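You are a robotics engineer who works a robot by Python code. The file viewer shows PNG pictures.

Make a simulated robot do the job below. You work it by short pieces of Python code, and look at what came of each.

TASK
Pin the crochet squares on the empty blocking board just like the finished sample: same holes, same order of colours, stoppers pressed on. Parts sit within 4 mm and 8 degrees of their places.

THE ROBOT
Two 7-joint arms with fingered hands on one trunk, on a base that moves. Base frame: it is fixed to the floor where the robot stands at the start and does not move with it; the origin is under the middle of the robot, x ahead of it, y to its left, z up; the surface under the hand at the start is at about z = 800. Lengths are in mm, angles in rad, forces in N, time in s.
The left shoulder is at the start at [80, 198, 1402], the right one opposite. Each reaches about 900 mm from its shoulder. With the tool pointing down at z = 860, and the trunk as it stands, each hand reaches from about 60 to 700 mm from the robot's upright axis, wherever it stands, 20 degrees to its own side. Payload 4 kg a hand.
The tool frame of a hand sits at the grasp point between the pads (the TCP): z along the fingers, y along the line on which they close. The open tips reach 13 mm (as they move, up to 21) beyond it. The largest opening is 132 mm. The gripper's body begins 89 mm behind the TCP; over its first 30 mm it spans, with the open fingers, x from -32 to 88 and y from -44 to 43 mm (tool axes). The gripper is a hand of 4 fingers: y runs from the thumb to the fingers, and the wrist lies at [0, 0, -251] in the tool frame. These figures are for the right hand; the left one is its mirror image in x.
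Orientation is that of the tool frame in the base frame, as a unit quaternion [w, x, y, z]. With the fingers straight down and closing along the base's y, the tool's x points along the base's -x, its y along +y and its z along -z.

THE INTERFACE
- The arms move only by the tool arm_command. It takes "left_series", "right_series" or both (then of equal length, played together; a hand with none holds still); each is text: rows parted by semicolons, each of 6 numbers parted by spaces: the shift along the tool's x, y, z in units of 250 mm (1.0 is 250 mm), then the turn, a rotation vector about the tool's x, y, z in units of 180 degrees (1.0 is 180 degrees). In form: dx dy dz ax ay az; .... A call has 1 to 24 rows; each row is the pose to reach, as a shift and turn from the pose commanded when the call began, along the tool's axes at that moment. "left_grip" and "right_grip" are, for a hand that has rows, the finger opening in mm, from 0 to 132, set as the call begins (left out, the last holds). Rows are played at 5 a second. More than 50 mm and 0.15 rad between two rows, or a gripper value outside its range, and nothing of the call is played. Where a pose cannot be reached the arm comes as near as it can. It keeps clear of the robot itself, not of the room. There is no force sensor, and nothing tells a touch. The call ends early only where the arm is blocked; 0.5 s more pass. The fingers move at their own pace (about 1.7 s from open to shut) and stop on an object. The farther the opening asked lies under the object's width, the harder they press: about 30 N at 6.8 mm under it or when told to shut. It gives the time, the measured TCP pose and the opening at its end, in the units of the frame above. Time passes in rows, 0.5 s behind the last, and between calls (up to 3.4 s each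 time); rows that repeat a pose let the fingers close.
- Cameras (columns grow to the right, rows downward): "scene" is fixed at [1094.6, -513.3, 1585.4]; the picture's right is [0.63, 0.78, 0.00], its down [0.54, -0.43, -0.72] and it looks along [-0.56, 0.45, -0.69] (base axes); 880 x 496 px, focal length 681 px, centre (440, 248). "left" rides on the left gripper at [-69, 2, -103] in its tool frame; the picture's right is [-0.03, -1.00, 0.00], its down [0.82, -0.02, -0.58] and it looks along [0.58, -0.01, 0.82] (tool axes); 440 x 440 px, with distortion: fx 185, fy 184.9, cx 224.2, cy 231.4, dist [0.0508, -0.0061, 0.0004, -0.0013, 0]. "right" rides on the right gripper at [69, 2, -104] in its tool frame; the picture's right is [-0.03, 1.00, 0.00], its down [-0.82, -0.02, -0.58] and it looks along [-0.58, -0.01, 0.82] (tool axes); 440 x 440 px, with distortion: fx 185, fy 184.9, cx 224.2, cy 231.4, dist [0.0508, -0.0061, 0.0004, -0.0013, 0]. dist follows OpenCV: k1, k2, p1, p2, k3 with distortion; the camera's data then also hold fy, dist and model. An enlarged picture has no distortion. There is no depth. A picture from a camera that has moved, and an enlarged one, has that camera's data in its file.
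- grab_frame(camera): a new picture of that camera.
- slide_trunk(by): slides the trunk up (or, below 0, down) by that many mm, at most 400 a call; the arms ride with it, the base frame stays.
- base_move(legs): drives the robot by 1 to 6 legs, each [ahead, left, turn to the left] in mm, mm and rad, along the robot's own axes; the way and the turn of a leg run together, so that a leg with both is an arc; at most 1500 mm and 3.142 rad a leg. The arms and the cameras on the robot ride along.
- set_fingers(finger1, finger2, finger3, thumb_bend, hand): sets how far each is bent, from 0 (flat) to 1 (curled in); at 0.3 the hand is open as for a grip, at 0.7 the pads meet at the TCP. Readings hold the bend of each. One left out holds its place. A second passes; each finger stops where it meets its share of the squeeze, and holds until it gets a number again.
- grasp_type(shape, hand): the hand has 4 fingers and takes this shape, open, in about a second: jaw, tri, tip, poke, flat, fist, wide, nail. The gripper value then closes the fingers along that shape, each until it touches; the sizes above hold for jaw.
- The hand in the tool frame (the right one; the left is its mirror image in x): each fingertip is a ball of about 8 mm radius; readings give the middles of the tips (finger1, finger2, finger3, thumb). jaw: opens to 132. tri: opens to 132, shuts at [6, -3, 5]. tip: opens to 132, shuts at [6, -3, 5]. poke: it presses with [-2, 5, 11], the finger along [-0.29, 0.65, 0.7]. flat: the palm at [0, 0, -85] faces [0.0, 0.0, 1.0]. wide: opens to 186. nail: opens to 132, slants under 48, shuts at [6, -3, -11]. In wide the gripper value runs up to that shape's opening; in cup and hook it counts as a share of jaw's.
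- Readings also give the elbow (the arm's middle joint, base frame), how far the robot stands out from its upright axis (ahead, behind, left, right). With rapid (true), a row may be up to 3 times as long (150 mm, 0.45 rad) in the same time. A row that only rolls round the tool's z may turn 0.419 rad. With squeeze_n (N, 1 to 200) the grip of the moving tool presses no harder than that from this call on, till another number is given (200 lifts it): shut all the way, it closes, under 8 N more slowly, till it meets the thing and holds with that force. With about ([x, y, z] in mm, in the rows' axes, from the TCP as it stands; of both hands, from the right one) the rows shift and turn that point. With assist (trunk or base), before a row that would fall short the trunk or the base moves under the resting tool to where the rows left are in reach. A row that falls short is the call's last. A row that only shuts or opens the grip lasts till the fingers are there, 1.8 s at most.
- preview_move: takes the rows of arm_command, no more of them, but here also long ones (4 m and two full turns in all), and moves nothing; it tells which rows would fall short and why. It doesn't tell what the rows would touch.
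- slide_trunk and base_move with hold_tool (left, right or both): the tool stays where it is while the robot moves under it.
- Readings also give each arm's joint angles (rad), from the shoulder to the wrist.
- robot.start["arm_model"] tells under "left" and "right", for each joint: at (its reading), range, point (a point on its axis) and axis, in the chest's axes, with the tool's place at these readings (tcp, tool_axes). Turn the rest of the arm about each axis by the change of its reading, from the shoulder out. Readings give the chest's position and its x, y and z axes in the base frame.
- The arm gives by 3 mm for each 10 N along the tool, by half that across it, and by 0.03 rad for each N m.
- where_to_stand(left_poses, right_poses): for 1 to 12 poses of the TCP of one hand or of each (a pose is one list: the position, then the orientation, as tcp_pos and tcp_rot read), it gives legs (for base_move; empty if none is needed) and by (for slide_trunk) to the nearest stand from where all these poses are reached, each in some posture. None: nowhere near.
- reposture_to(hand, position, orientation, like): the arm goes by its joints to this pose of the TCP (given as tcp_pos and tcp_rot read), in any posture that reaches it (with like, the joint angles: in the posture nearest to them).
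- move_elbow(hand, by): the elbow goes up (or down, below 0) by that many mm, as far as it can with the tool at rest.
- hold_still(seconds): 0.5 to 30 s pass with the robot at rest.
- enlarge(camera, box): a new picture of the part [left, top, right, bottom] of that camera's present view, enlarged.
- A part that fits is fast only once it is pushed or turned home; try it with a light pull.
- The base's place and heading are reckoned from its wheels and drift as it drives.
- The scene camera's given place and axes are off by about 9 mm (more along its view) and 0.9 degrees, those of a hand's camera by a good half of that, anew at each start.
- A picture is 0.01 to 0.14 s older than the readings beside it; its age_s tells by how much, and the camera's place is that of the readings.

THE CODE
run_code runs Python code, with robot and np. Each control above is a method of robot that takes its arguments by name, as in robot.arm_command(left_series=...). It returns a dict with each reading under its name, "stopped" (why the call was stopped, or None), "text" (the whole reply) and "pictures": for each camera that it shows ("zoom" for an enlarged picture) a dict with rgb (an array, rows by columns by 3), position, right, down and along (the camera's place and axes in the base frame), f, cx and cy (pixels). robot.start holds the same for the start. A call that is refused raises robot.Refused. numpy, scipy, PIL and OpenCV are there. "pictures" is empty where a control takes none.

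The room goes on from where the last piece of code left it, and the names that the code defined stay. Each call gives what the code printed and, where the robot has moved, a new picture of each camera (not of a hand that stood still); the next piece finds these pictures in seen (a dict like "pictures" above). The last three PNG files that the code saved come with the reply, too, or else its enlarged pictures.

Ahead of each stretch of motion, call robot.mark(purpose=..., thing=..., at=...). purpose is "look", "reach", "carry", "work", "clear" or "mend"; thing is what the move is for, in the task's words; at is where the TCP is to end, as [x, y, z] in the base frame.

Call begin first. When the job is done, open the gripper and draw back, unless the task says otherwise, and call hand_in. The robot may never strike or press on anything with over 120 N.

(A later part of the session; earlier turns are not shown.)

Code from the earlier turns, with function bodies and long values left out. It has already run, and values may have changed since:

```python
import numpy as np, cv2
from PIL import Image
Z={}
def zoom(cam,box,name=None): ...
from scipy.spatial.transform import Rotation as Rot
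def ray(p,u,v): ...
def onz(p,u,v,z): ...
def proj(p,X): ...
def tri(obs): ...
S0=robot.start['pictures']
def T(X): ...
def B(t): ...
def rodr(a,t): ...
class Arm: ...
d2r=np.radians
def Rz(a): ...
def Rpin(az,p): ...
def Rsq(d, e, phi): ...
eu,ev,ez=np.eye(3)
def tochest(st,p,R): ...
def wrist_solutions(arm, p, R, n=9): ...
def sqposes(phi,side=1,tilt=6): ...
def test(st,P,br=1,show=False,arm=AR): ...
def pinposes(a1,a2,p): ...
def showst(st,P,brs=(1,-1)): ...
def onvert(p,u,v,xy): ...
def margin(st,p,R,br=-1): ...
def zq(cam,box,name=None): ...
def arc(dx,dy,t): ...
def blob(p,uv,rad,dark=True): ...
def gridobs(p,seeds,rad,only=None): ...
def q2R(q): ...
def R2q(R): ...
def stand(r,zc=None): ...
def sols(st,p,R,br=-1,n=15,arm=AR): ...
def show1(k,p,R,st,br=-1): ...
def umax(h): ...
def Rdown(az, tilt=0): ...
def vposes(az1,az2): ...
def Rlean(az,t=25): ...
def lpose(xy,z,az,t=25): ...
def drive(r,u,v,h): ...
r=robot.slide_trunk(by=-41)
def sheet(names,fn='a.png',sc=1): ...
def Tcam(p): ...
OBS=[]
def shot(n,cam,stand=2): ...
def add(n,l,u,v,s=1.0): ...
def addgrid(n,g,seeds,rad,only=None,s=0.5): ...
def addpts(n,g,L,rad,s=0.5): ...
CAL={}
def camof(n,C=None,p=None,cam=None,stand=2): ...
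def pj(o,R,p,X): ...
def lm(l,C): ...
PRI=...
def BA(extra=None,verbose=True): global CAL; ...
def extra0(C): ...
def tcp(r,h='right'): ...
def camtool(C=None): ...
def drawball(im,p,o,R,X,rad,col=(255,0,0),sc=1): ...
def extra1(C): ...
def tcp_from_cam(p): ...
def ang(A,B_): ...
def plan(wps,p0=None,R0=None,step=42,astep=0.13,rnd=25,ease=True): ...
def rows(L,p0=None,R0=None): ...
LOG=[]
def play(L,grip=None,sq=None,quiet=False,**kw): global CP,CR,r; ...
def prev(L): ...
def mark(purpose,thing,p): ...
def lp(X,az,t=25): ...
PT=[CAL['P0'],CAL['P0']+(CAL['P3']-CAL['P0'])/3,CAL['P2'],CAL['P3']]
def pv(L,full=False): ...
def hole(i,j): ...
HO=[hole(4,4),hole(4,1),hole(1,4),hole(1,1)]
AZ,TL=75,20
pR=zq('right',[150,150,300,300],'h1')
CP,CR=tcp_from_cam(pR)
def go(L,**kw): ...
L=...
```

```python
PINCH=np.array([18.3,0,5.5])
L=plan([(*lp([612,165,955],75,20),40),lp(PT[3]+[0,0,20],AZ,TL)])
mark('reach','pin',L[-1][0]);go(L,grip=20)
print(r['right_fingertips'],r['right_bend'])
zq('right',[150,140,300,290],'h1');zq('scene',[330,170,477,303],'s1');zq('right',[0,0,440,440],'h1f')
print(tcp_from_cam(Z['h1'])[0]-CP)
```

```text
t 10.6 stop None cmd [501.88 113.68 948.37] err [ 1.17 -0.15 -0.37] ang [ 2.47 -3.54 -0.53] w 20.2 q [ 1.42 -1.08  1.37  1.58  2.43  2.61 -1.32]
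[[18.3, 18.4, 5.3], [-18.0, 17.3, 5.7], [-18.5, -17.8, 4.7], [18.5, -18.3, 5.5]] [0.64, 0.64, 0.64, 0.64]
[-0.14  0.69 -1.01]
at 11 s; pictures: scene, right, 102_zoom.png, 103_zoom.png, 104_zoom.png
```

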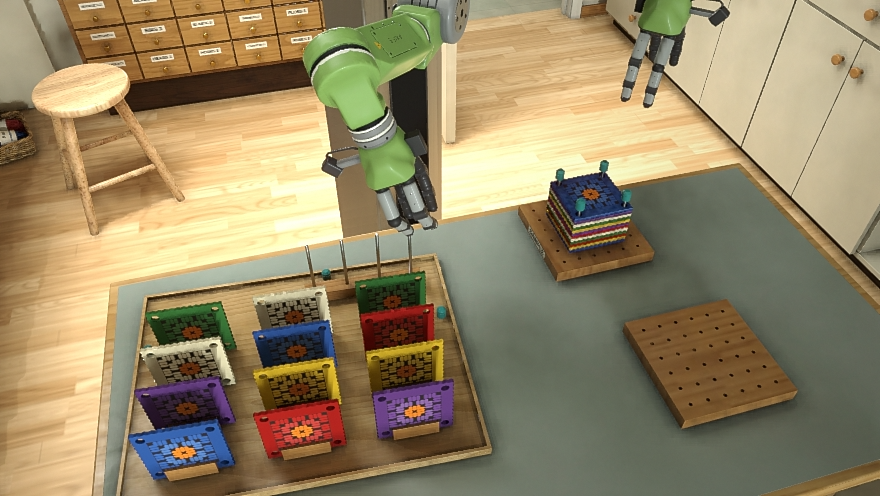

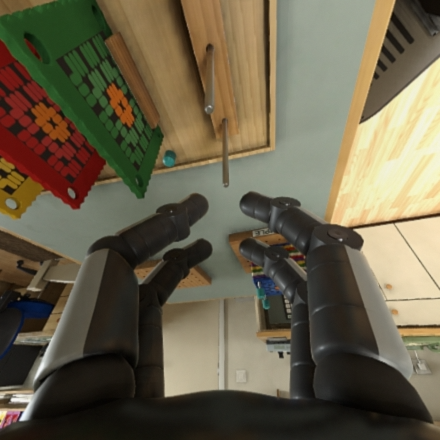

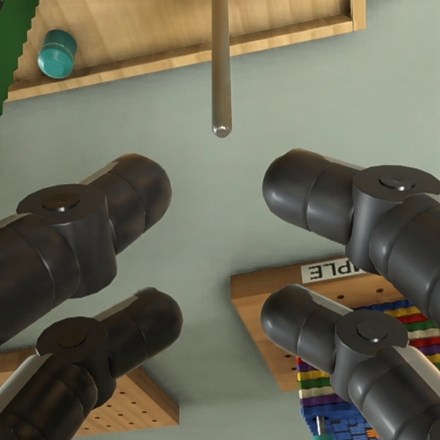

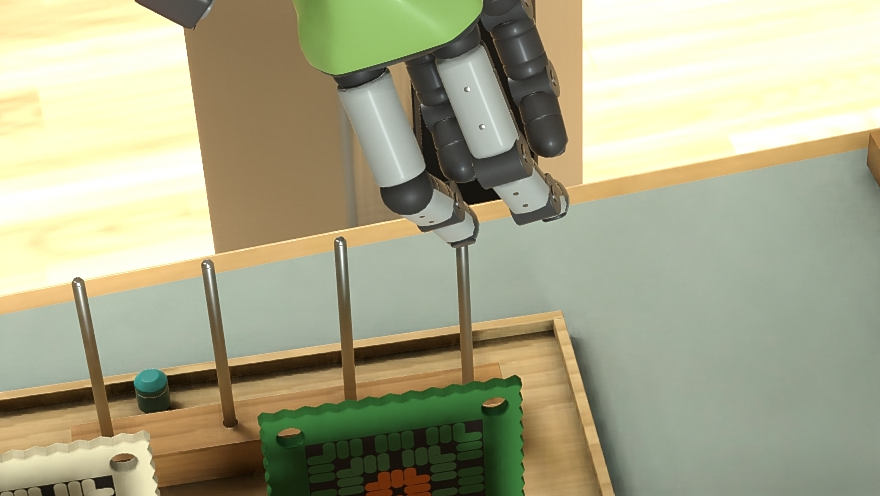

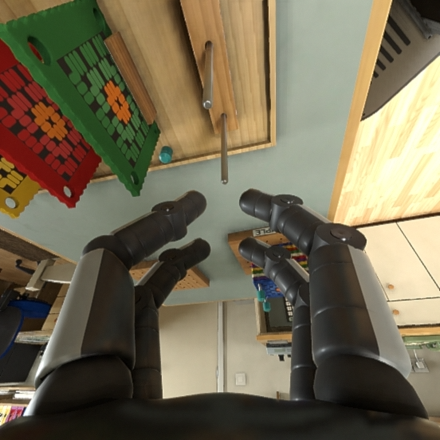

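```python
def zat(cam,X,half,name=None,pic=None):
    """enlarge around the projection of table-frame point X"""
    p=pic or (S0['scene'] if cam=='scene' else robot.grab_frame(camera=cam)['pictures'][cam])
    o,R=camof(None,p=p,cam=cam);c=(np.array(X,float)-o)@R
    if cam=='scene':
        u,v=pj(o,R,p,X)[0];hx,hy=half*880/496,half;Wd,Hh=880,496
    else:
        K=np.array([[p['f'],0,p['cx']],[0,p['fy'],p['cy']],[0,0,1.]]);u,v=cv2.projectPoints(c[None],np.zeros(3),np.zeros(3),K,np.array(p['dist'],float))[0][0,0];hx=hy=half;Wd=Hh=440
    u=np.clip(u,hx,Wd-hx);v=np.clip(v,hy,Hh-hy)
    q=zq(cam,[u-hx,v-hy,u+hx,v+hy],name)
    if name: shot(name,cam)
    return q
def crop(p,uv,h=30,sc=5,marks=(),gam=0.8):
    x0,y0=int(round(uv[0]))-h,int(round(uv[1]))-h;im=np.pad(p['rgb'],((200,200),(200,200),(0,0)))[y0+200:y0+200+2*h,x0+200:x0+200+2*h]
    im=cv2.resize((255*(im/255.)**gam).astype(np.uint8),None,fx=sc,fy=sc,interpolation=cv2.INTER_CUBIC)
    for m in marks: cv2.drawMarker(im,(int(round((m[0]-x0)*sc)),int(round((m[1]-y0)*sc))),(255,0,0),cv2.MARKER_CROSS,9,1)
    cv2.putText(im,'%d,%d /%g'%(x0,y0,sc),(2,12),0,.45,(255,255,0),1);return im
def at(n,X): return pj(*camof(n),Z[n],X)[0]
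def cr(n,X,h=30,sc=5):
    uv=at(n,X);print(n,np.round(X,1),uv);return crop(Z[n],uv,h,sc,[uv])
fr=robot.grab_frame(camera='right')['pictures']['right']
zat('right',CAL['P3'],37,'a1',fr);zat('right',CAL['P2'],37,'a2',fr);zat('right',CAL['stA'],37,'a3',fr);zq('right',[185,170,270,255],'a4');shot('a4','right')
A=np.hstack([cr('a1',CAL['P3']),cr('a2',CAL['P2']),cr('a3',CAL['stA'],50,3),cr('st1',CAL['stA'],50,3)])
Bq=np.hstack([cr('pins6',X) for X in (CAL['P0'],PT[1],CAL['P2'],CAL['P3'])])
Image.fromarray(np.vstack([A,Bq])).save('a.png')
im=cv2.resize((255*(Z['a4']['rgb']/255.)**.6).astype(np.uint8),None,fx=2,fy=2,interpolation=cv2.INTER_CUBIC)
for X in np.array(r['right_fingertips']): drawball(im,Z['a4'],*camtool(),X,8,sc=2)
Image.fromarray(im).save('b.png')
```

```text
a1 [497.9  98.9 916.9] [221.82 220.1 ]
a2 [491.7  51.3 916.8] [217.91 218.11]
a3 [574.7 126.1 819.4] [215.76 219.64]
st1 [574.7 126.1 819.4] [396.45 199.91]
pins6 [486.1 -51.4 916.7] [ 98.19 149.51]
pins6 [490.1  -1.3 916.8] [305.67 120.81]
pins6 [491.7  51.3 916.8] [518.45  84.62]
pins6 [497.9  98.9 916.9] [712.07  64.61]
at 11 s; pictures: a.png, b.png
```

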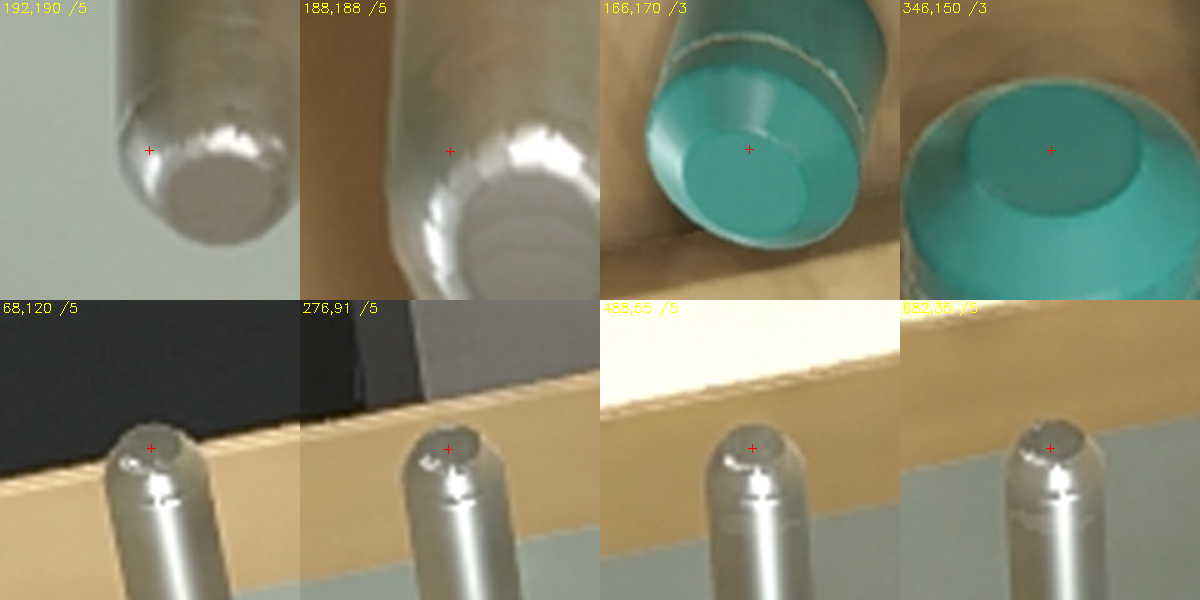

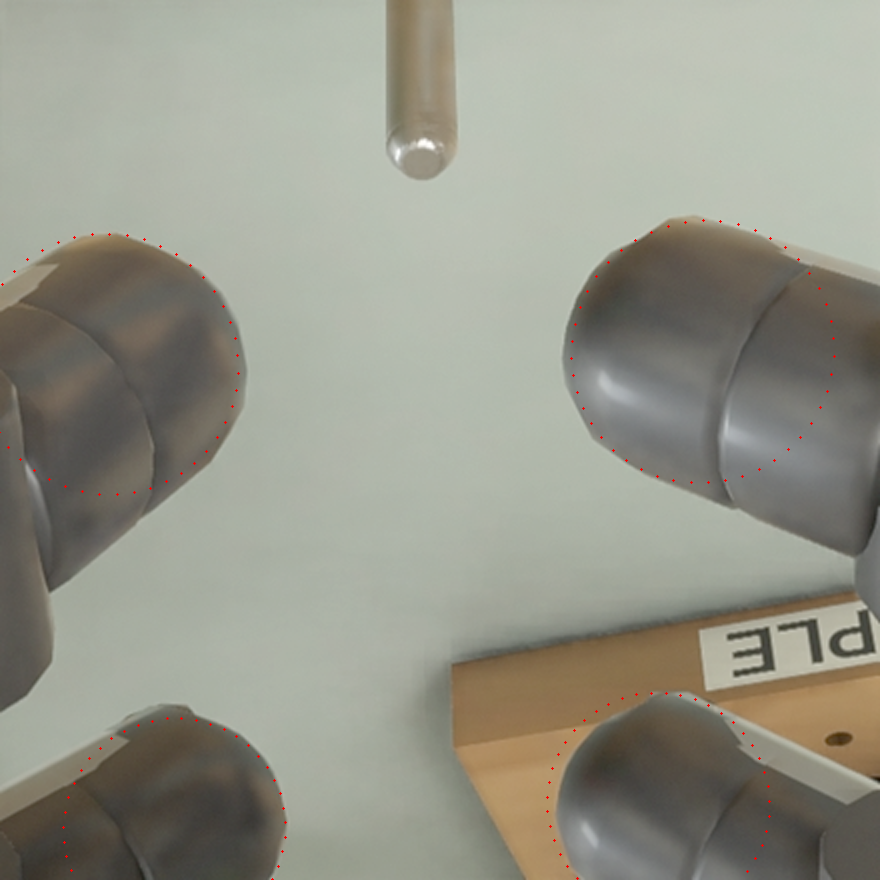

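```python
OBS[:]=[o for o in OBS if not(o[0]=='pins' and o[1] in('P0','P2','P3')) and not(o[0]=='st1')]
add('a1','P3',236.4,229.8,1.5);add('a2','P2',236,237,3);add('a3','stA',214.3,231,1.5);add('st1','stA',397.7,200,1)
add('pins6','P0',98.4,148.8,.7);add('pins6','P2',518.8,83.8,.7);add('pins6','P3',712.8,63,.7)
s=BA(extra1)
def onzC(n,u,v,z):
    o,R=camof(n);p=Z[n];d=R@[(u-p['cx'])/p['f'],(v-p['cy'])/p['f'],1];return o+d*(z-o[2])/d[2]
PT=[CAL['P0'],onzC('pins6',306.4,119.8,CAL['P2'][2]),CAL['P2'],CAL['P3']];print(np.array(PT))
pt,Rt=tcp_from_cam(Z['a1']);print('true-cmd',pt-CP,Rot.from_matrix(Rt@CR.T).as_rotvec()*1000,'pin in tool',Rt.T@(PT[3]-pt))
```

```text
{'board': 0.06, 'r1board': 0.06, 'r2board': 0.06, 'sample': 0.08, 'r1sample': 0.06, 'r2sample': 0.05, 'r1tray': 0.45, 'r2tray': 0.26, 'pins': 1.44, 'r0d': 1.24, 'l1': 0.81, 'a1': 0.31, 'a2': 0.28, 'a3': 0.77, 'st1': 0.17, 'pins6': 0.1}
scene [ -0.93  -3.34 -17.6   -5.84  -4.34  -0.13] +- [1.89 1.2  3.03 0.9  1.8  1.59]
right [-0.49 -3.36 -0.09  9.25 -4.92  5.78] +- [0.45 0.62 0.71 1.26 1.82 1.43]
left [ 0.42  2.93  4.63 -3.79  7.72 -0.55] +- [2.16 2.44 2.52 5.35 5.2  5.81]
st0 [ 1.06  3.8  -0.6 ] +- [1.86 2.83 6.75]
st1 [ 0.76  0.85 -1.92] +- [0.8  1.17 1.96]
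gB [760.98 463.51  -0.89] +- [1.08 1.29 2.15]
gS [469.64 407.59  10.08] +- [0.81 1.14 2.32]
pitch [26.04] +- [0.09]
zb [821.35] +- [1.13]
rad [8.33] +- [0.25]
tipo [-0.03  0.01 -0.  ] +- [0.39 0.3  0.68]
P0 [485.31 -49.65 917.54] +- [0.84 0.88 0.95]
P0b [485.05 -49.51 826.54] +- [0.94 1.03 1.31]
P1b [489.33   0.05 826.12] +- [0.84 0.86 1.26]
P2 [490.64  52.69 917.45] +- [0.62 0.68 0.92]
P3 [496.51 100.17 917.46] +- [0.59 0.68 0.91]
stA [574.62 126.81 821.57] +- [0.6  0.63 1.07]
stB [449.98 -27.55 821.33] +- [0.86 0.9  1.1 ]
[[485.31 -49.65 917.54]
 [488.98   0.36 917.45]
 [490.64  52.69 917.45]
 [496.51 100.17 917.46]]
true-cmd [-0.14  0.69 -1.01] [ 0.86 -2.35 -1.23] pin in tool [24.42  1.42 22.9 ]
at 11 s; pictures: none, as the robot has not moved
```

```python
PRI['pitch']=([26.],[.02])
def sync(p=None):
    """true pose from the hand camera's reported place; OFF = true - commanded"""
    global OFF,TP,TR,FR
    FR=p or robot.grab_frame(camera='right')['pictures']['right']
    TP,TR=tcp_from_cam(FR);OFF=TP-CP;return TP,TR
sync()
p,R=lp(PT[3]+[0,0,-11],AZ,TL)
mark('reach','pin',p);go(plan([(p-OFF,R)],step=18))
play([(CP,CR)],grip=0,sq=15)
print(r['right_fingertips'],r['right_bend']);sync();print(OFF)
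zq('right',[165,150,295,280],'h1');zq('scene',[340,180,487,263],'s1')
```

```text
t 11.7 stop None cmd [500.62 114.27 918.9 ] err [ 0.07 -0.    0.5 ] ang [-2.01  0.84 -2.71] w 20.2 q [ 1.43 -1.01  1.25  1.59  2.5   2.52 -1.26]
t 13.0 stop None cmd [500.62 114.27 918.9 ] err [-0.16  0.01  0.4 ] ang [-2.01  0.84 -2.71] w 0.9 q [ 1.43 -1.01  1.25  1.59  2.49  2.51 -1.26]
[[17.4, 7.5, 5.8], [-18.4, 5.1, 3.8], [-18.5, -5.5, 3.8], [17.8, -7.3, 5.0]] [0.7, 0.71, 0.71, 0.69]
[0.93 0.43 0.42]
at 13 s; pictures: scene, right, 116_zoom.png, 117_zoom.png
```

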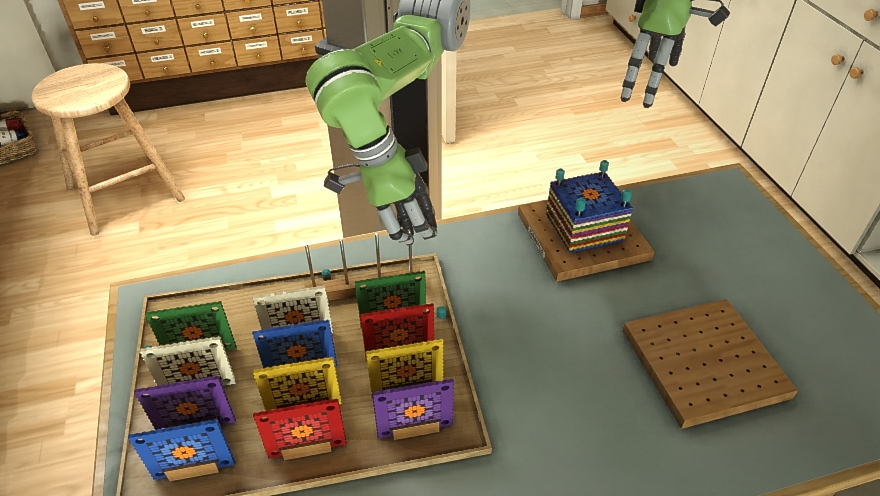

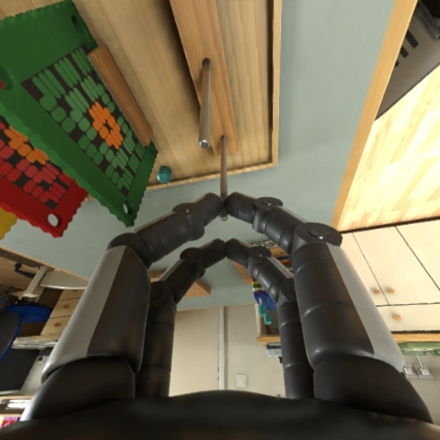

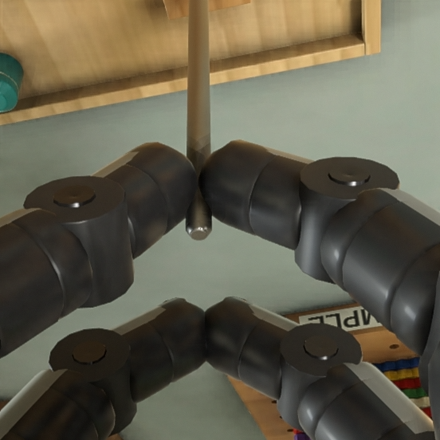

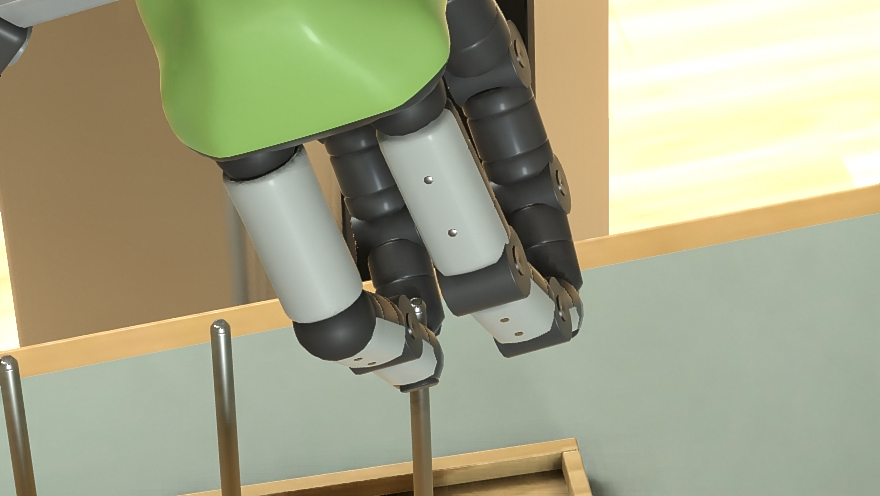

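```python
GP=(CP.copy(),CR.copy())
mark('carry','pin',lp(HO[0]+[0,0,85],35,TL)[0])
go(plan([(CP+[0,0,32],CR)],step=14))
print(r['right_fingertips']);sync();print(OFF)
zq('right',[165,110,295,240],'h1');zq('scene',[335,195,482,278],'s1');zq('right',[185,105,260,180],'h2')
```

```text
t 14.4 stop None cmd [500.62 114.27 950.9 ] err [ 0.37 -0.2  -0.4 ] ang [-2.01  0.84 -2.71] w 0.0 q [ 1.42 -1.08  1.38  1.59  2.41  2.63 -1.33]
[[18.2, 1.7, 3.3], [-18.4, 5.1, 3.8], [-18.5, -5.5, 3.8], [19.0, -4.3, 4.4]]
[1.08 1.36 0.4 ]
at 14 s; pictures: scene, right, 122_zoom.png, 123_zoom.png, 124_zoom.png
```

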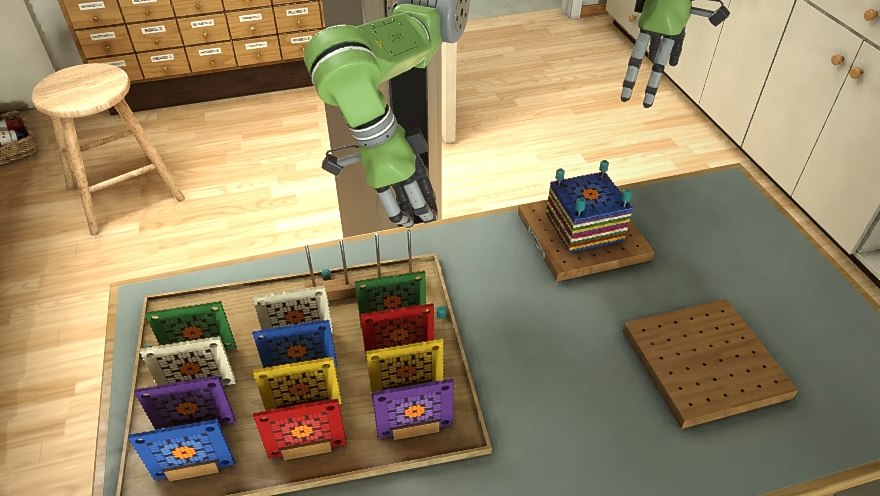

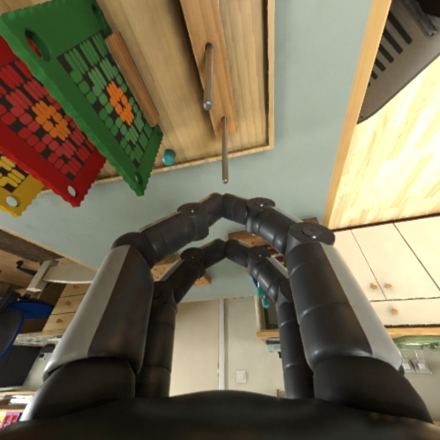

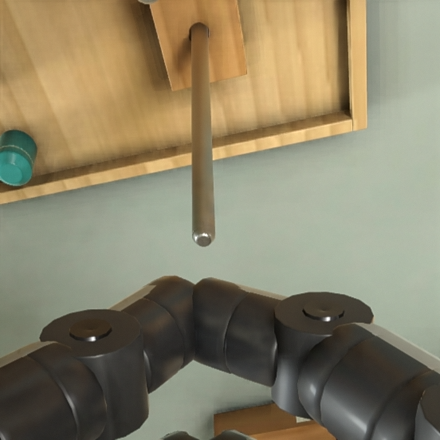

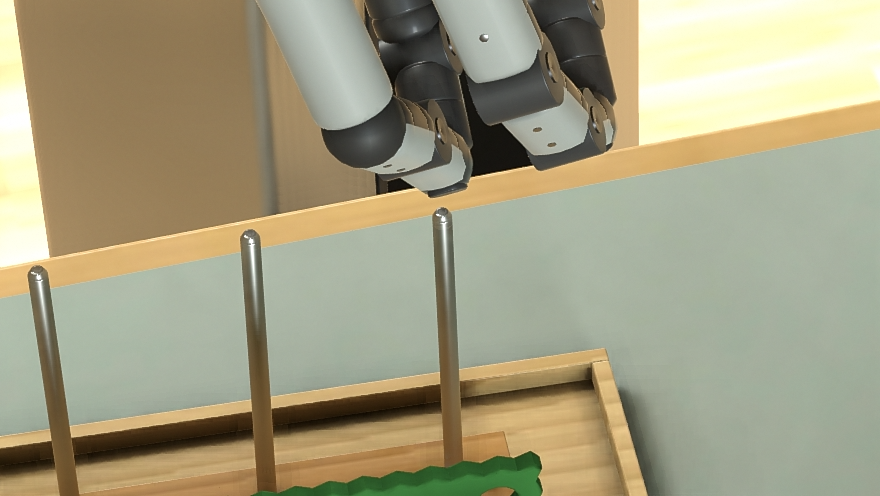

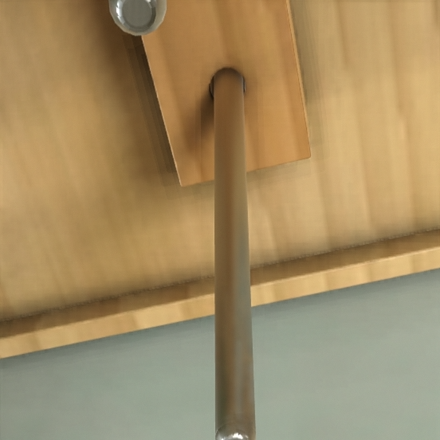

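```python
def triC(L):
    A=np.zeros((3,3));b=np.zeros(3);rs=[]
    for n,u,v in L:
        o,R=camof(n);p=Z[n];d=R@[(u-p['cx'])/p['f'],(v-p['cy'])/p['f'],1];d/=np.linalg.norm(d);M=np.eye(3)-np.outer(d,d);A+=M;b+=M@o;rs.append((o,M))
    X=np.linalg.solve(A,b);return X,[round(float(np.linalg.norm(M@(X-o))),2) for o,M in rs]
zat('right',PT[3],37,'t1',FR);zat('scene',PT[3],41,'t2')
sheet([cr('t1',PT[3]),cr('t2',PT[3])])
import glob;print(sorted(glob.glob('*'))[-12:])
```

```text
t1 [496.5 100.2 917.5] [220.47 216.24]
t2 [496.5 100.2 917.5] [440.65 245.3 ]
['a.png', 'b.png', 'c.png', 'now.json', 'pics', 'printed.txt']
at 14 s; pictures: a.png
```

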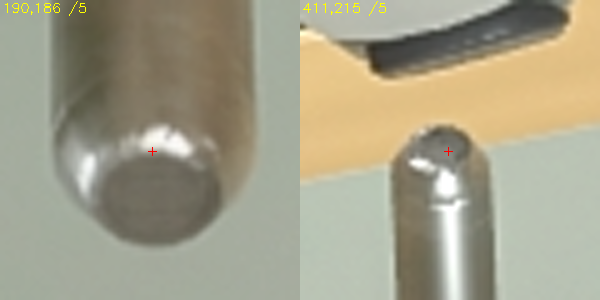

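```python
a75=np.array([np.cos(d2r(75)),np.sin(d2r(75)),0])
p=GP[0]+[0,0,-7]-0.5*a75
mark('mend','pin',p);go(plan([(p,CR)],step=18),grip=14)
play([(CP,CR)],grip=2.5);print(r['right_fingertips'],r['right_bend'])
zq('right',[185,170,260,245],'h1');zq('scene',[340,190,487,273],'s1')
go(plan([(CP+[0,0,7],CR)],step=4));print(r['right_fingertips'],r['right_bend'])
zq('right',[185,170,260,245],'h2');zq('scene',[340,190,487,273],'s2')
sheet(['h1','h2']);sheet([Z['s1']['rgb'][:,250:650],Z['s2']['rgb'][:,250:650]],'b.png',1.5)
```

```text
t 15.6 stop None cmd [500.49 113.79 911.9 ] err [-0.28  1.36 -0.7 ] ang [-2.01  0.84 -2.71] w 14.8 q [ 1.43 -0.99  1.21  1.59  2.51  2.49 -1.25]
t 16.7 stop None cmd [500.49 113.79 911.9 ] err [-0.24  1.27 -0.5 ] ang [-2.01  0.84 -2.71] w 2.1 q [ 1.43 -0.99  1.21  1.6   2.51  2.49 -1.25]
[[17.5, 7.2, 4.6], [-18.7, 6.0, 4.3], [-18.0, -5.2, 4.6], [19.4, -7.8, 4.1]] [0.7, 0.71, 0.71, 0.69]
t 17.7 stop None cmd [500.49 113.79 918.9 ] err [ 0.92 -0.74 -0.7 ] ang [-2.01  0.84 -2.71] w 1.4 q [ 1.43 -1.    1.24  1.59  2.49  2.52 -1.27]
[[18.2, 8.0, 4.9], [-18.7, 6.0, 4.3], [-18.0, -5.2, 4.6], [19.2, -8.2, 5.3]] [0.7, 0.71, 0.71, 0.69]
at 18 s; pictures: scene, right, a.png, b.png
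```

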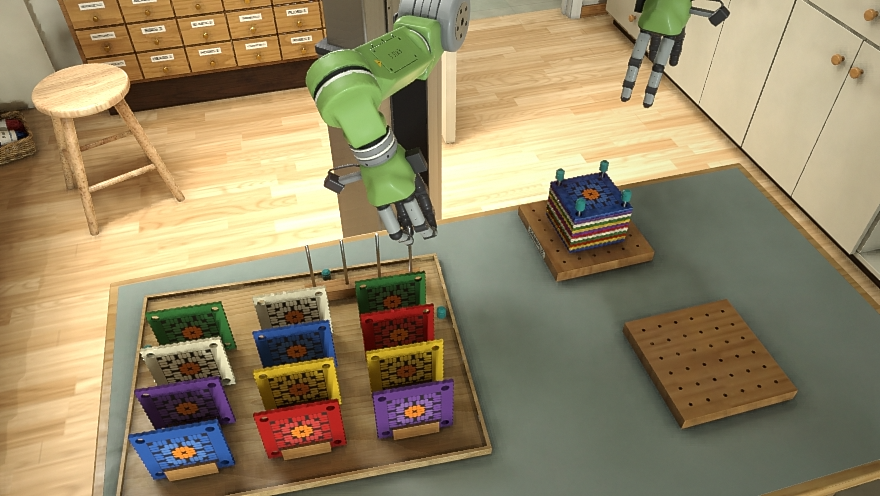

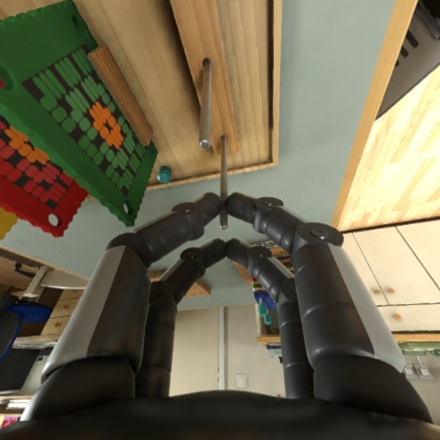

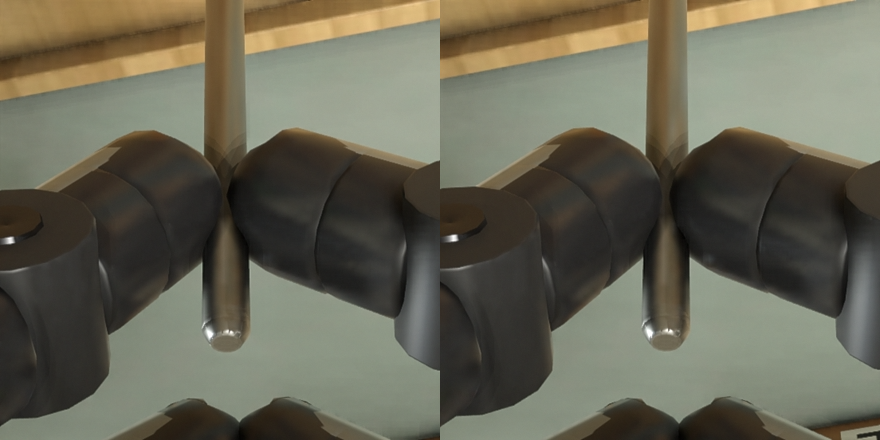

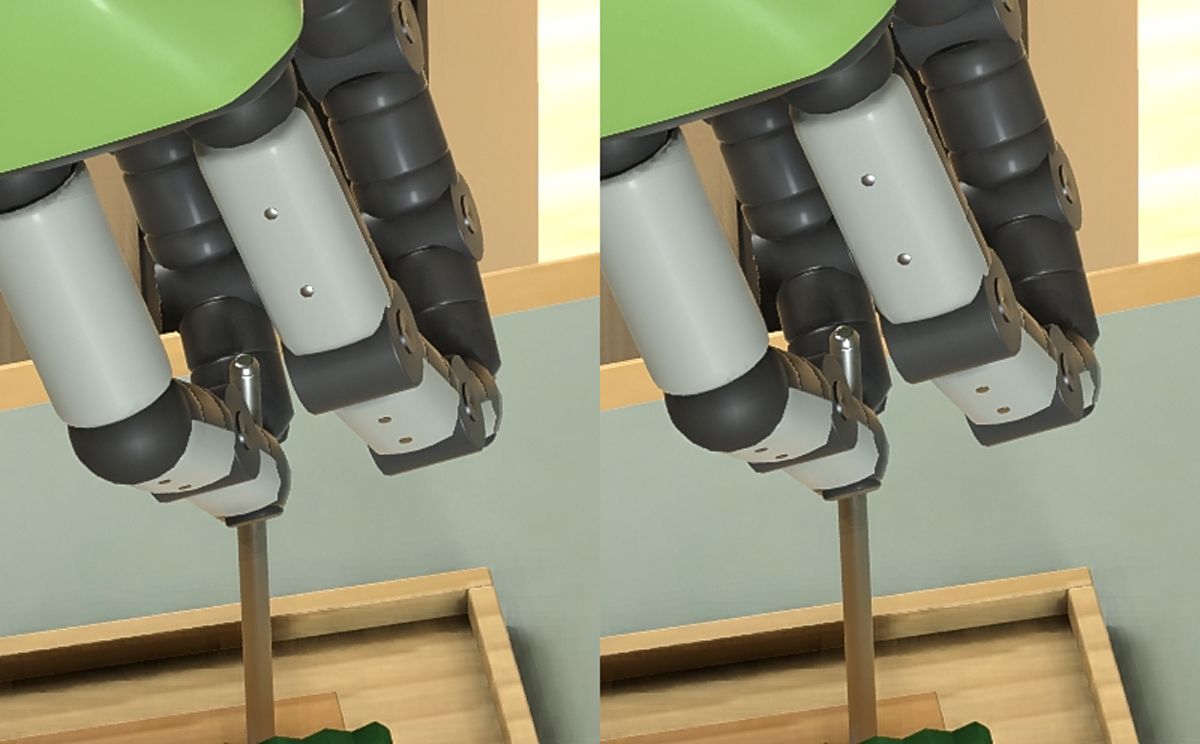

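```python
GP=(CP-[0,0,7],CR.copy())
mark('carry','pin',lp(HO[0]+[0,0,75],35,TL)[0])
go(plan([(CP+[0,0,26],CR)],step=8));print(r['right_fingertips'],r['right_bend']);sync()
zq('right',[185,170,260,245],'h1');zq('scene',[340,195,487,278],'s1');zq('right',[185,105,260,180],'h2')
sheet(['h1','h2']);sheet(['s1'],'b.png')
```

```text
t 19.7 stop None cmd [500.49 113.79 944.9 ] err [-0.88  0.46 -1.8 ] ang [-2.01  0.84 -2.71] w 1.4 q [ 1.43 -1.06  1.34  1.59  2.42  2.61 -1.32]
[[18.2, 8.0, 4.9], [-18.7, 6.0, 4.3], [-18.0, -5.2, 4.6], [19.2, -8.2, 5.3]] [0.7, 0.71, 0.71, 0.69]
at 20 s; pictures: scene, right, a.png, b.png
```

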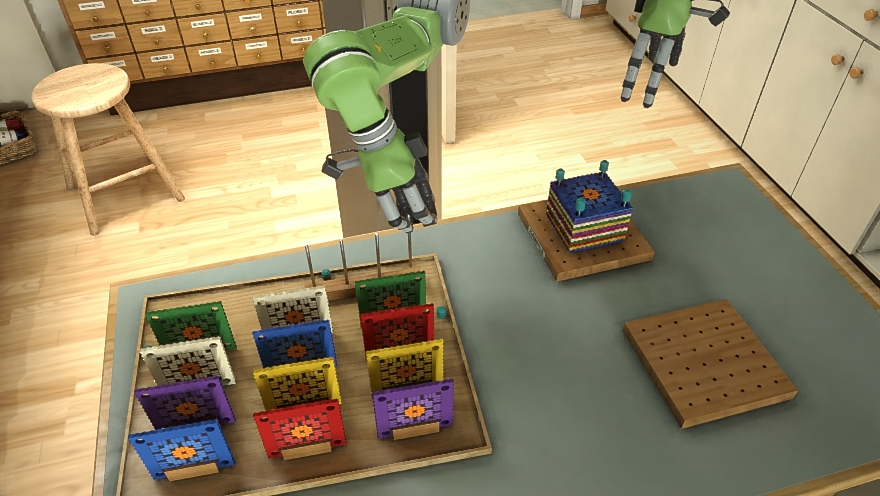

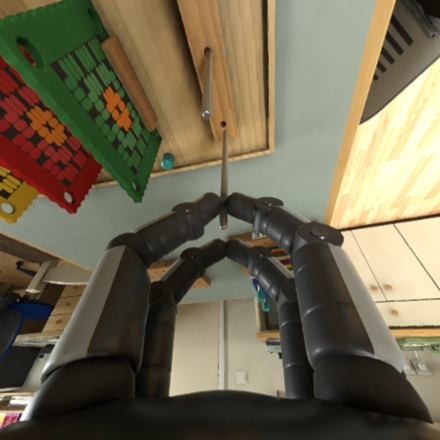

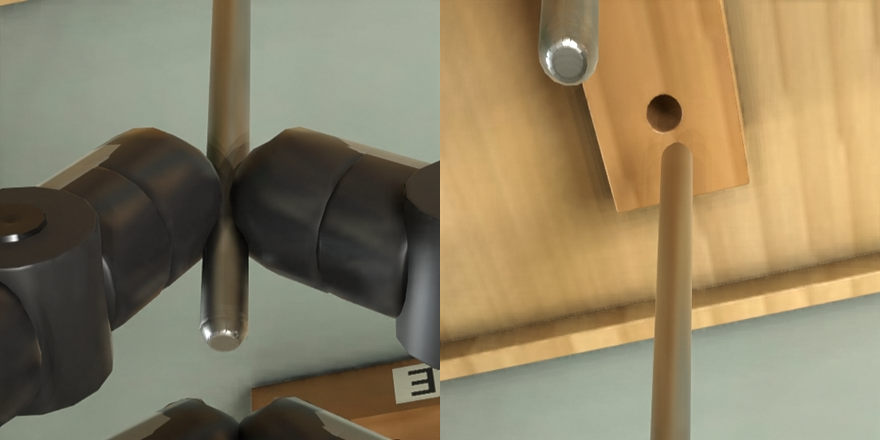

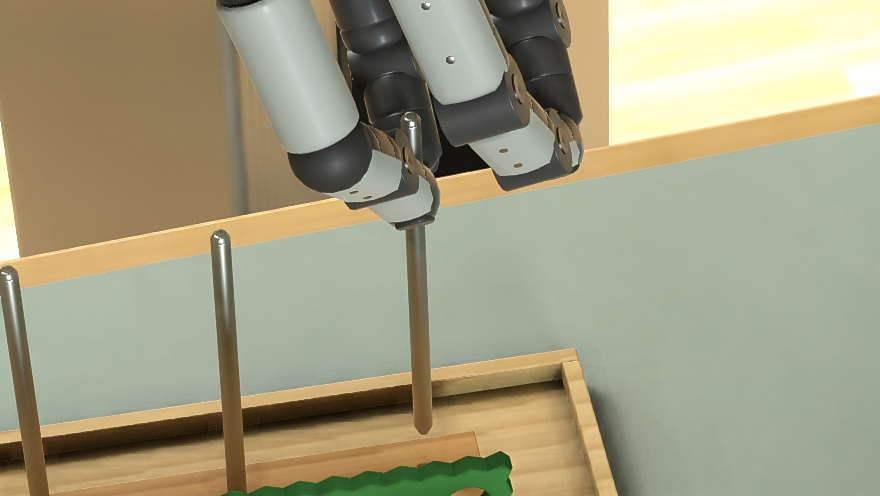

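```python
for n,c in (('h1','right'),('h2','right'),('s1','scene')):
    Z['k_'+n]=Z[n];shot('k_'+n,c)
top,e=triC([('k_h1',222,341),('k_s1',411,116)]);bot,e2=triC([('k_h2',237,148),('k_s1',424,432)])
print(top,e,bot,e2,np.linalg.norm(top-bot),(top-bot)/np.linalg.norm(top-bot)*1000)
tp,tr=tcp_from_cam(Z['h1']);print(tp-CP,tr.T@(top-tp),tr.T@(bot-tp))
sheet([crop(Z['h2'],(237,148),30,6),crop(Z['s1'],(424,428),30,6)])
```

```text
[497.36 100.26 949.51] [0.28, 0.28] [494.53 100.55 837.58] [0.0, 0.0] 111.96646618803922 [ 25.31  -2.56 999.68]
[ 0.05  0.89 -2.35] [ 11.49  -0.68 -11.59] [50.13  2.21 93.46]
at 20 s; pictures: a.png
```

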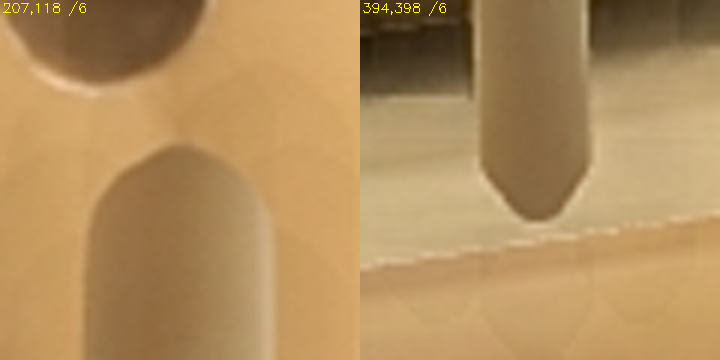

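```python
shot('s_st','scene')
def onvertC(n,u,v,xy):
    o,R=camof(n);p=Z[n];d=R@[(u-p['cx'])/p['f'],(v-p['cy'])/p['f'],1];t=((np.array(xy[:2])-o[:2])@d[:2])/(d[:2]@d[:2]);return o+d*t
print(onvertC('s_st',236,166,lm(('S',4,1),CAL)),lm(('S',4,1),CAL),onvertC('s_st',744,62,lm(('S',4,4),CAL)),lm(('S',4,4),CAL))
print('board thickness',onzC('board',360,435,CAL['zb'][0]),onvertC('board',349,461,onzC('board',360,435,CAL['zb'][0])))
HO=[hole(4,4),hole(4,1),hole(1,4),hole(1,1)];print(np.array(HO))
def align(a,b):
    a=a/np.linalg.norm(a);v=np.cross(a,b);s_=np.linalg.norm(v);return np.eye(3) if s_<1e-9 else rodr(v/s_,np.arctan2(s_,a@b))
def inhand(top,bot): return CR.T@(top-CP),CR.T@(bot-CP)
tt,bt=inhand(top,bot)
def pinpose(Xbot,az,tt,bt):
    R=Rlean(az,TL);R=align(R@(tt-bt),ez)@R;return np.array(Xbot,float)-R@bt,R
def carrypin(H,tt,bt,pre=[]):
    return plan(pre+[(*pinpose([535,135,842],75,tt,bt),30),(*pinpose([585,175,845],75,tt,bt),40),(*pinpose([660,270,848],68,tt,bt),60),(*pinpose(H+[-12,-16,22],38,tt,bt),20),pinpose(H+[0,0,6],35,tt,bt)],step=38)
L=carrypin(HO[0],tt,bt);print(len(L))
mark('carry','pin',L[-1][0]);go(L);print(r['right_fingertips']);sync()
def lookpin(tag,H):
    zat('right',CP+CR@bt,37,tag+'b',FR);zat('right',CP+CR@tt,37,tag+'t',FR);zat('scene',H+[0,0,5],41,tag+'B');zat('scene',CP+CR@tt,41,tag+'T')
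    zat('right',hole(3,3),90,tag+'g',FR)
    A=np.hstack([cr(tag+'b',CP+CR@bt,40,4),cr(tag+'B',CP+CR@bt,40,4),cr(tag+'t',CP+CR@tt,40,4),cr(tag+'T',CP+CR@tt,40,4)]);Image.fromarray(A).save('a.png')
    sheet([tag+'g',tag+'B'],'b.png')
lookpin('A',HO[0])
```

```text
[509.07 368.88 923.55] [509.09 368.91 821.35] [508.26 446.98 923.82] [508.31 447.04 821.35]
board thickness [846.09 378.3  821.35] [846.35 378.52 801.78]
[[800.08 502.55 821.35]
 [800.01 424.41 821.35]
 [721.95 502.61 821.35]
 [721.88 424.48 821.35]]
15
t 23.2 stop None cmd [811.25 510.81 934.75] err [ 0.65  1.71 -0.15] ang [ 2.85 -0.89  5.26] w 0.1 q [0.21 0.48 0.41 0.94 2.59 1.76 0.98]
[[17.8, 2.9, 2.9], [-17.6, 5.6, 4.0], [-18.0, -5.3, 4.0], [18.7, -5.1, 3.1]]
Ab [800.1 502.5 827.4] [219.2  216.21]
AB [800.1 502.5 827.4] [442.68 244.01]
At [800.1 502.5 939.3] [217.3 218.8]
AT [800.1 502.5 939.3] [439.6 245.7]
at 23 s; pictures: scene, right, a.png, b.png
```

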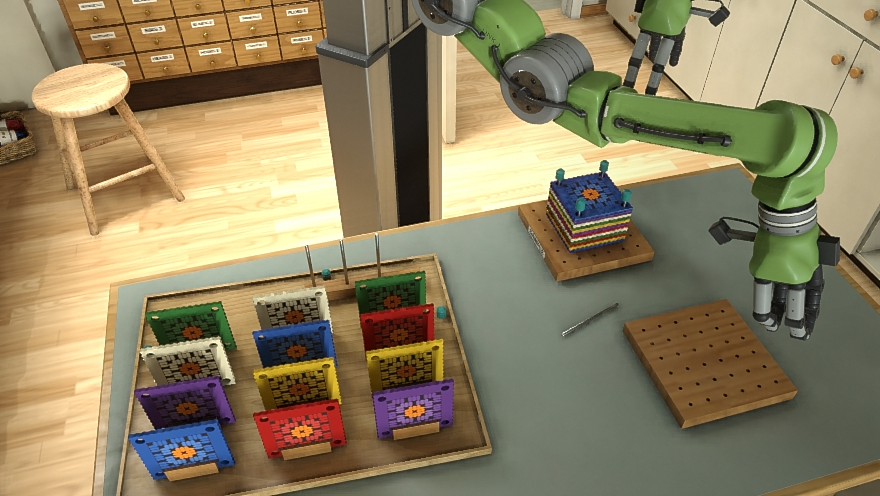

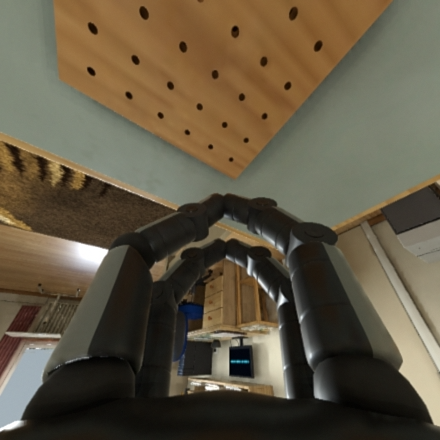

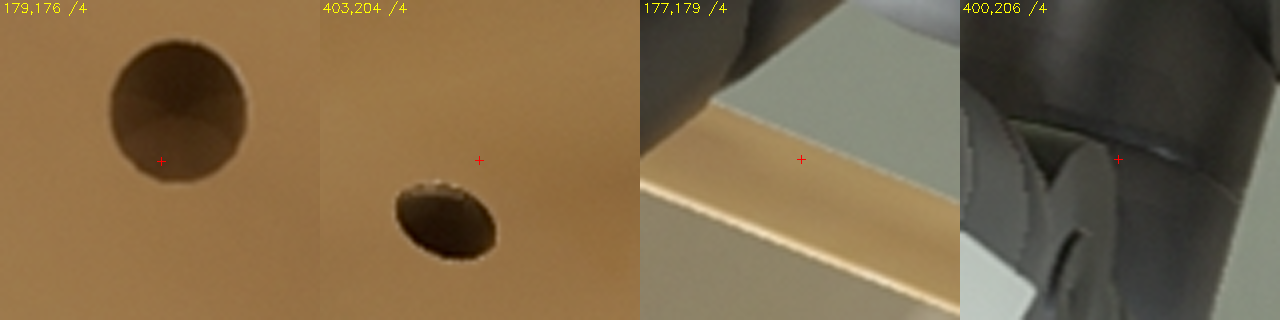

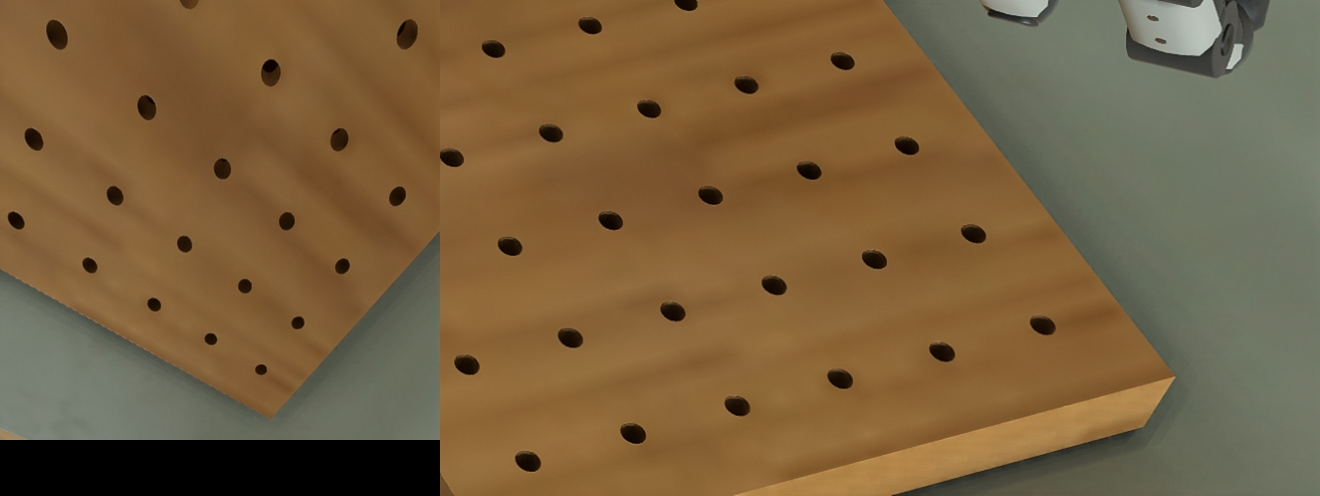

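```python
print(addgrid('Ag','B',[((i,j),at('Ag',hole(i,j))) for i,j in ((3,3),(5,5),(5,2),(2,4),(4,4))],17))
s=BA(extra1,verbose=False);print(CAL['gB'],CAL['zb'],CAL['right'],CAL['scene'])
zq('scene',[520,275,667,358],'f1');shot('f1','scene')
print([ (l[2]['time'],tcp(l[2])[0]-l[0]) for l in LOG[-2:]])
```

```text
16
[760.71 463.47   0.08] [822.2] [-0.68 -3.32 -0.21  9.21 -4.28  5.24] [ -0.2   -3.51 -16.98  -5.77  -4.87  -1.04]
[(19.7, array([-0.88,  0.46, -1.8 ])), (23.2, array([ 0.65,  1.71, -0.15]))]
at 23 s; pictures: 154_zoom.png
```

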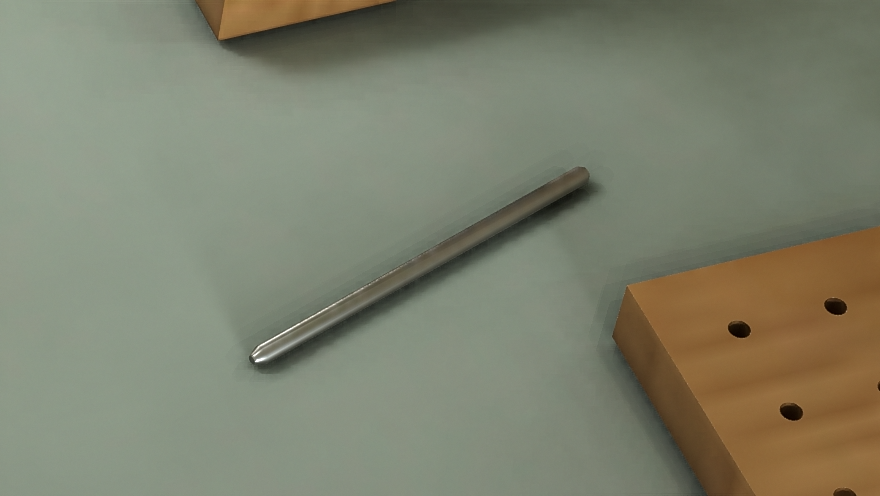

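```python
ZT=802.3
E1=onzC('f1',252,358,ZT+2.5);E2=onzC('f1',587,173,ZT+2.5);print(E1,E2,np.linalg.norm(E2-E1))
dp=(E2-E1)/np.linalg.norm(E2-E1);azp=np.degrees(np.arctan2(dp[1],dp[0]));print(azp)
Rn=Rlean(azp,0);Pn=E1+dp*29
L=plan([(CP+[-50,-55,-5],Rlean(50,14),60),(Pn+[15,20,75],Rlean(azp-5,2),40),(Pn+[0,0,22],Rn)])
print(len(L),pv(L))
mark('mend','pin',Pn)
r=robot.grasp_type(shape='nail',hand='right');print(r['right_fingertips'])
go(L,grip=15);print(r['right_fingertips'],r['right_bend']);sync()
zq('right',[150,130,300,280],'h1');shot('h1','right');zat('scene',Pn+[0,20,25],50,'s1')
```

```text
[659.2  288.59 804.8 ] [626.86 395.35 804.8 ] 111.5510810119379
106.84947597556412
13 every row is in reach
[[17.4, 69.5, 6.7], [-18.3, 65.6, 8.1], [-18.1, -65.6, 7.5], [18.6, -68.6, 7.2]]
t 27.4 stop None cmd [650.79 316.34 826.8 ] err [-0.79  0.44 -1.1 ] ang [ 1.81 -0.85 -2.61] w 14.3 q [ 0.41 -0.23  0.78  1.17  2.41  2.12 -0.64]
[[18.1, 15.9, -11.4], [-18.5, 15.0, -11.1], [-18.3, -15.5, -10.5], [19.3, -16.2, -10.7]] [0.71, 0.71, 0.71, 0.55]
at 27 s; pictures: scene, right, 160_zoom.png, 161_zoom.png
```

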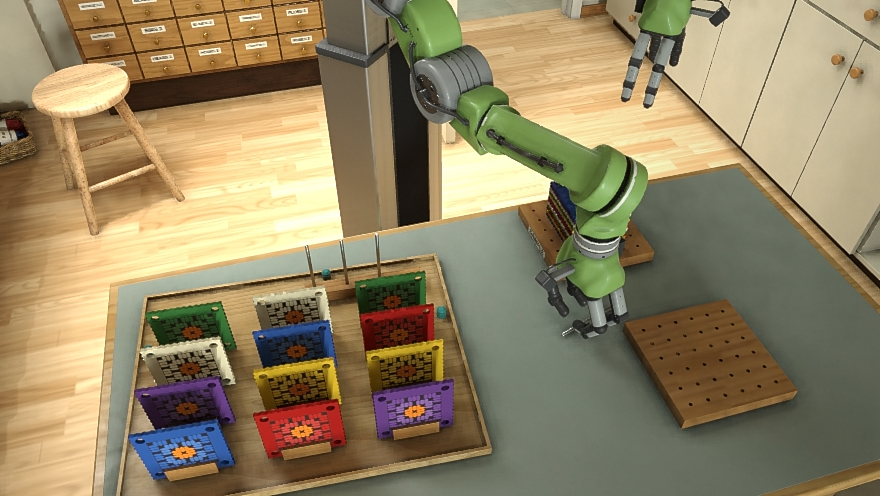

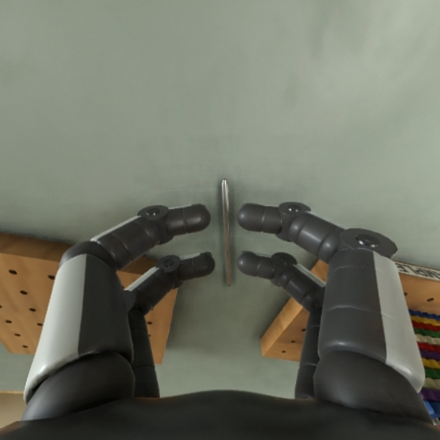

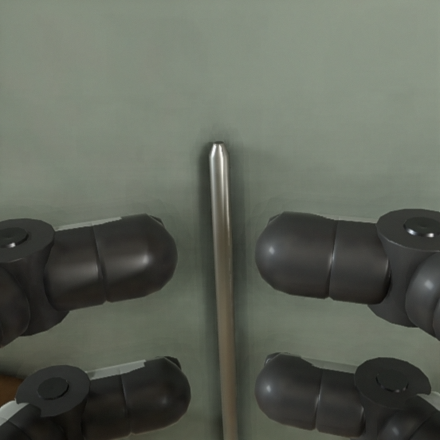

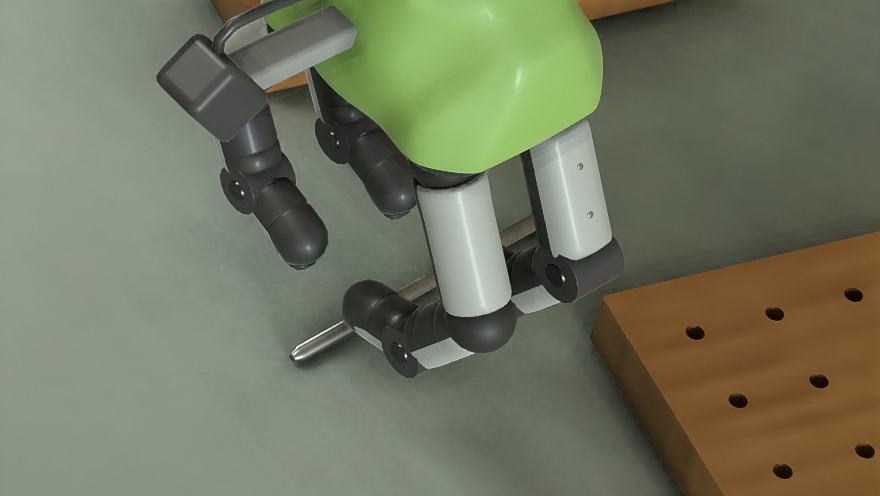

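```python
X,e=triC([('h1',218,145),('s1',294,358)]);print(X,e)
o,R=camtool();print('pin in tool',TR.T@(E1-TP),TR.T@(E2-TP),'seen end',at('h1',E1),at('h1',E1+dp*55))
p=np.array([CP[0],CP[1],ZT+7.5-11]);
mark('mend','pin',p);go(plan([(p+[0,0,5],CR,0),(p,CR)],step=14));print(r['right_fingertips'])
zq('right',[165,165,285,285],'h1');zat('scene',Pn+[0,20,10],42,'s1')
```

```text
[660.29 288.6  805.25] [0.14, 0.14]
pin in tool [29.08  1.47 20.28] [-82.47   1.69  20.51] seen end [222.41 146.04] [227.8  333.75]
t 28.4 stop None cmd [650.79 316.34 798.8 ] err [-0.74  1.11 -1.6 ] ang [ 1.81 -0.85 -2.61] w 14.3 q [ 0.41 -0.19  0.69  1.14  2.48  2.01 -0.58]
[[18.1, 15.9, -11.4], [-18.5, 15.0, -11.1], [-18.3, -15.5, -10.5], [19.3, -16.2, -10.7]]
at 28 s; pictures: scene, right, 165_zoom.png, 166_zoom.png
```

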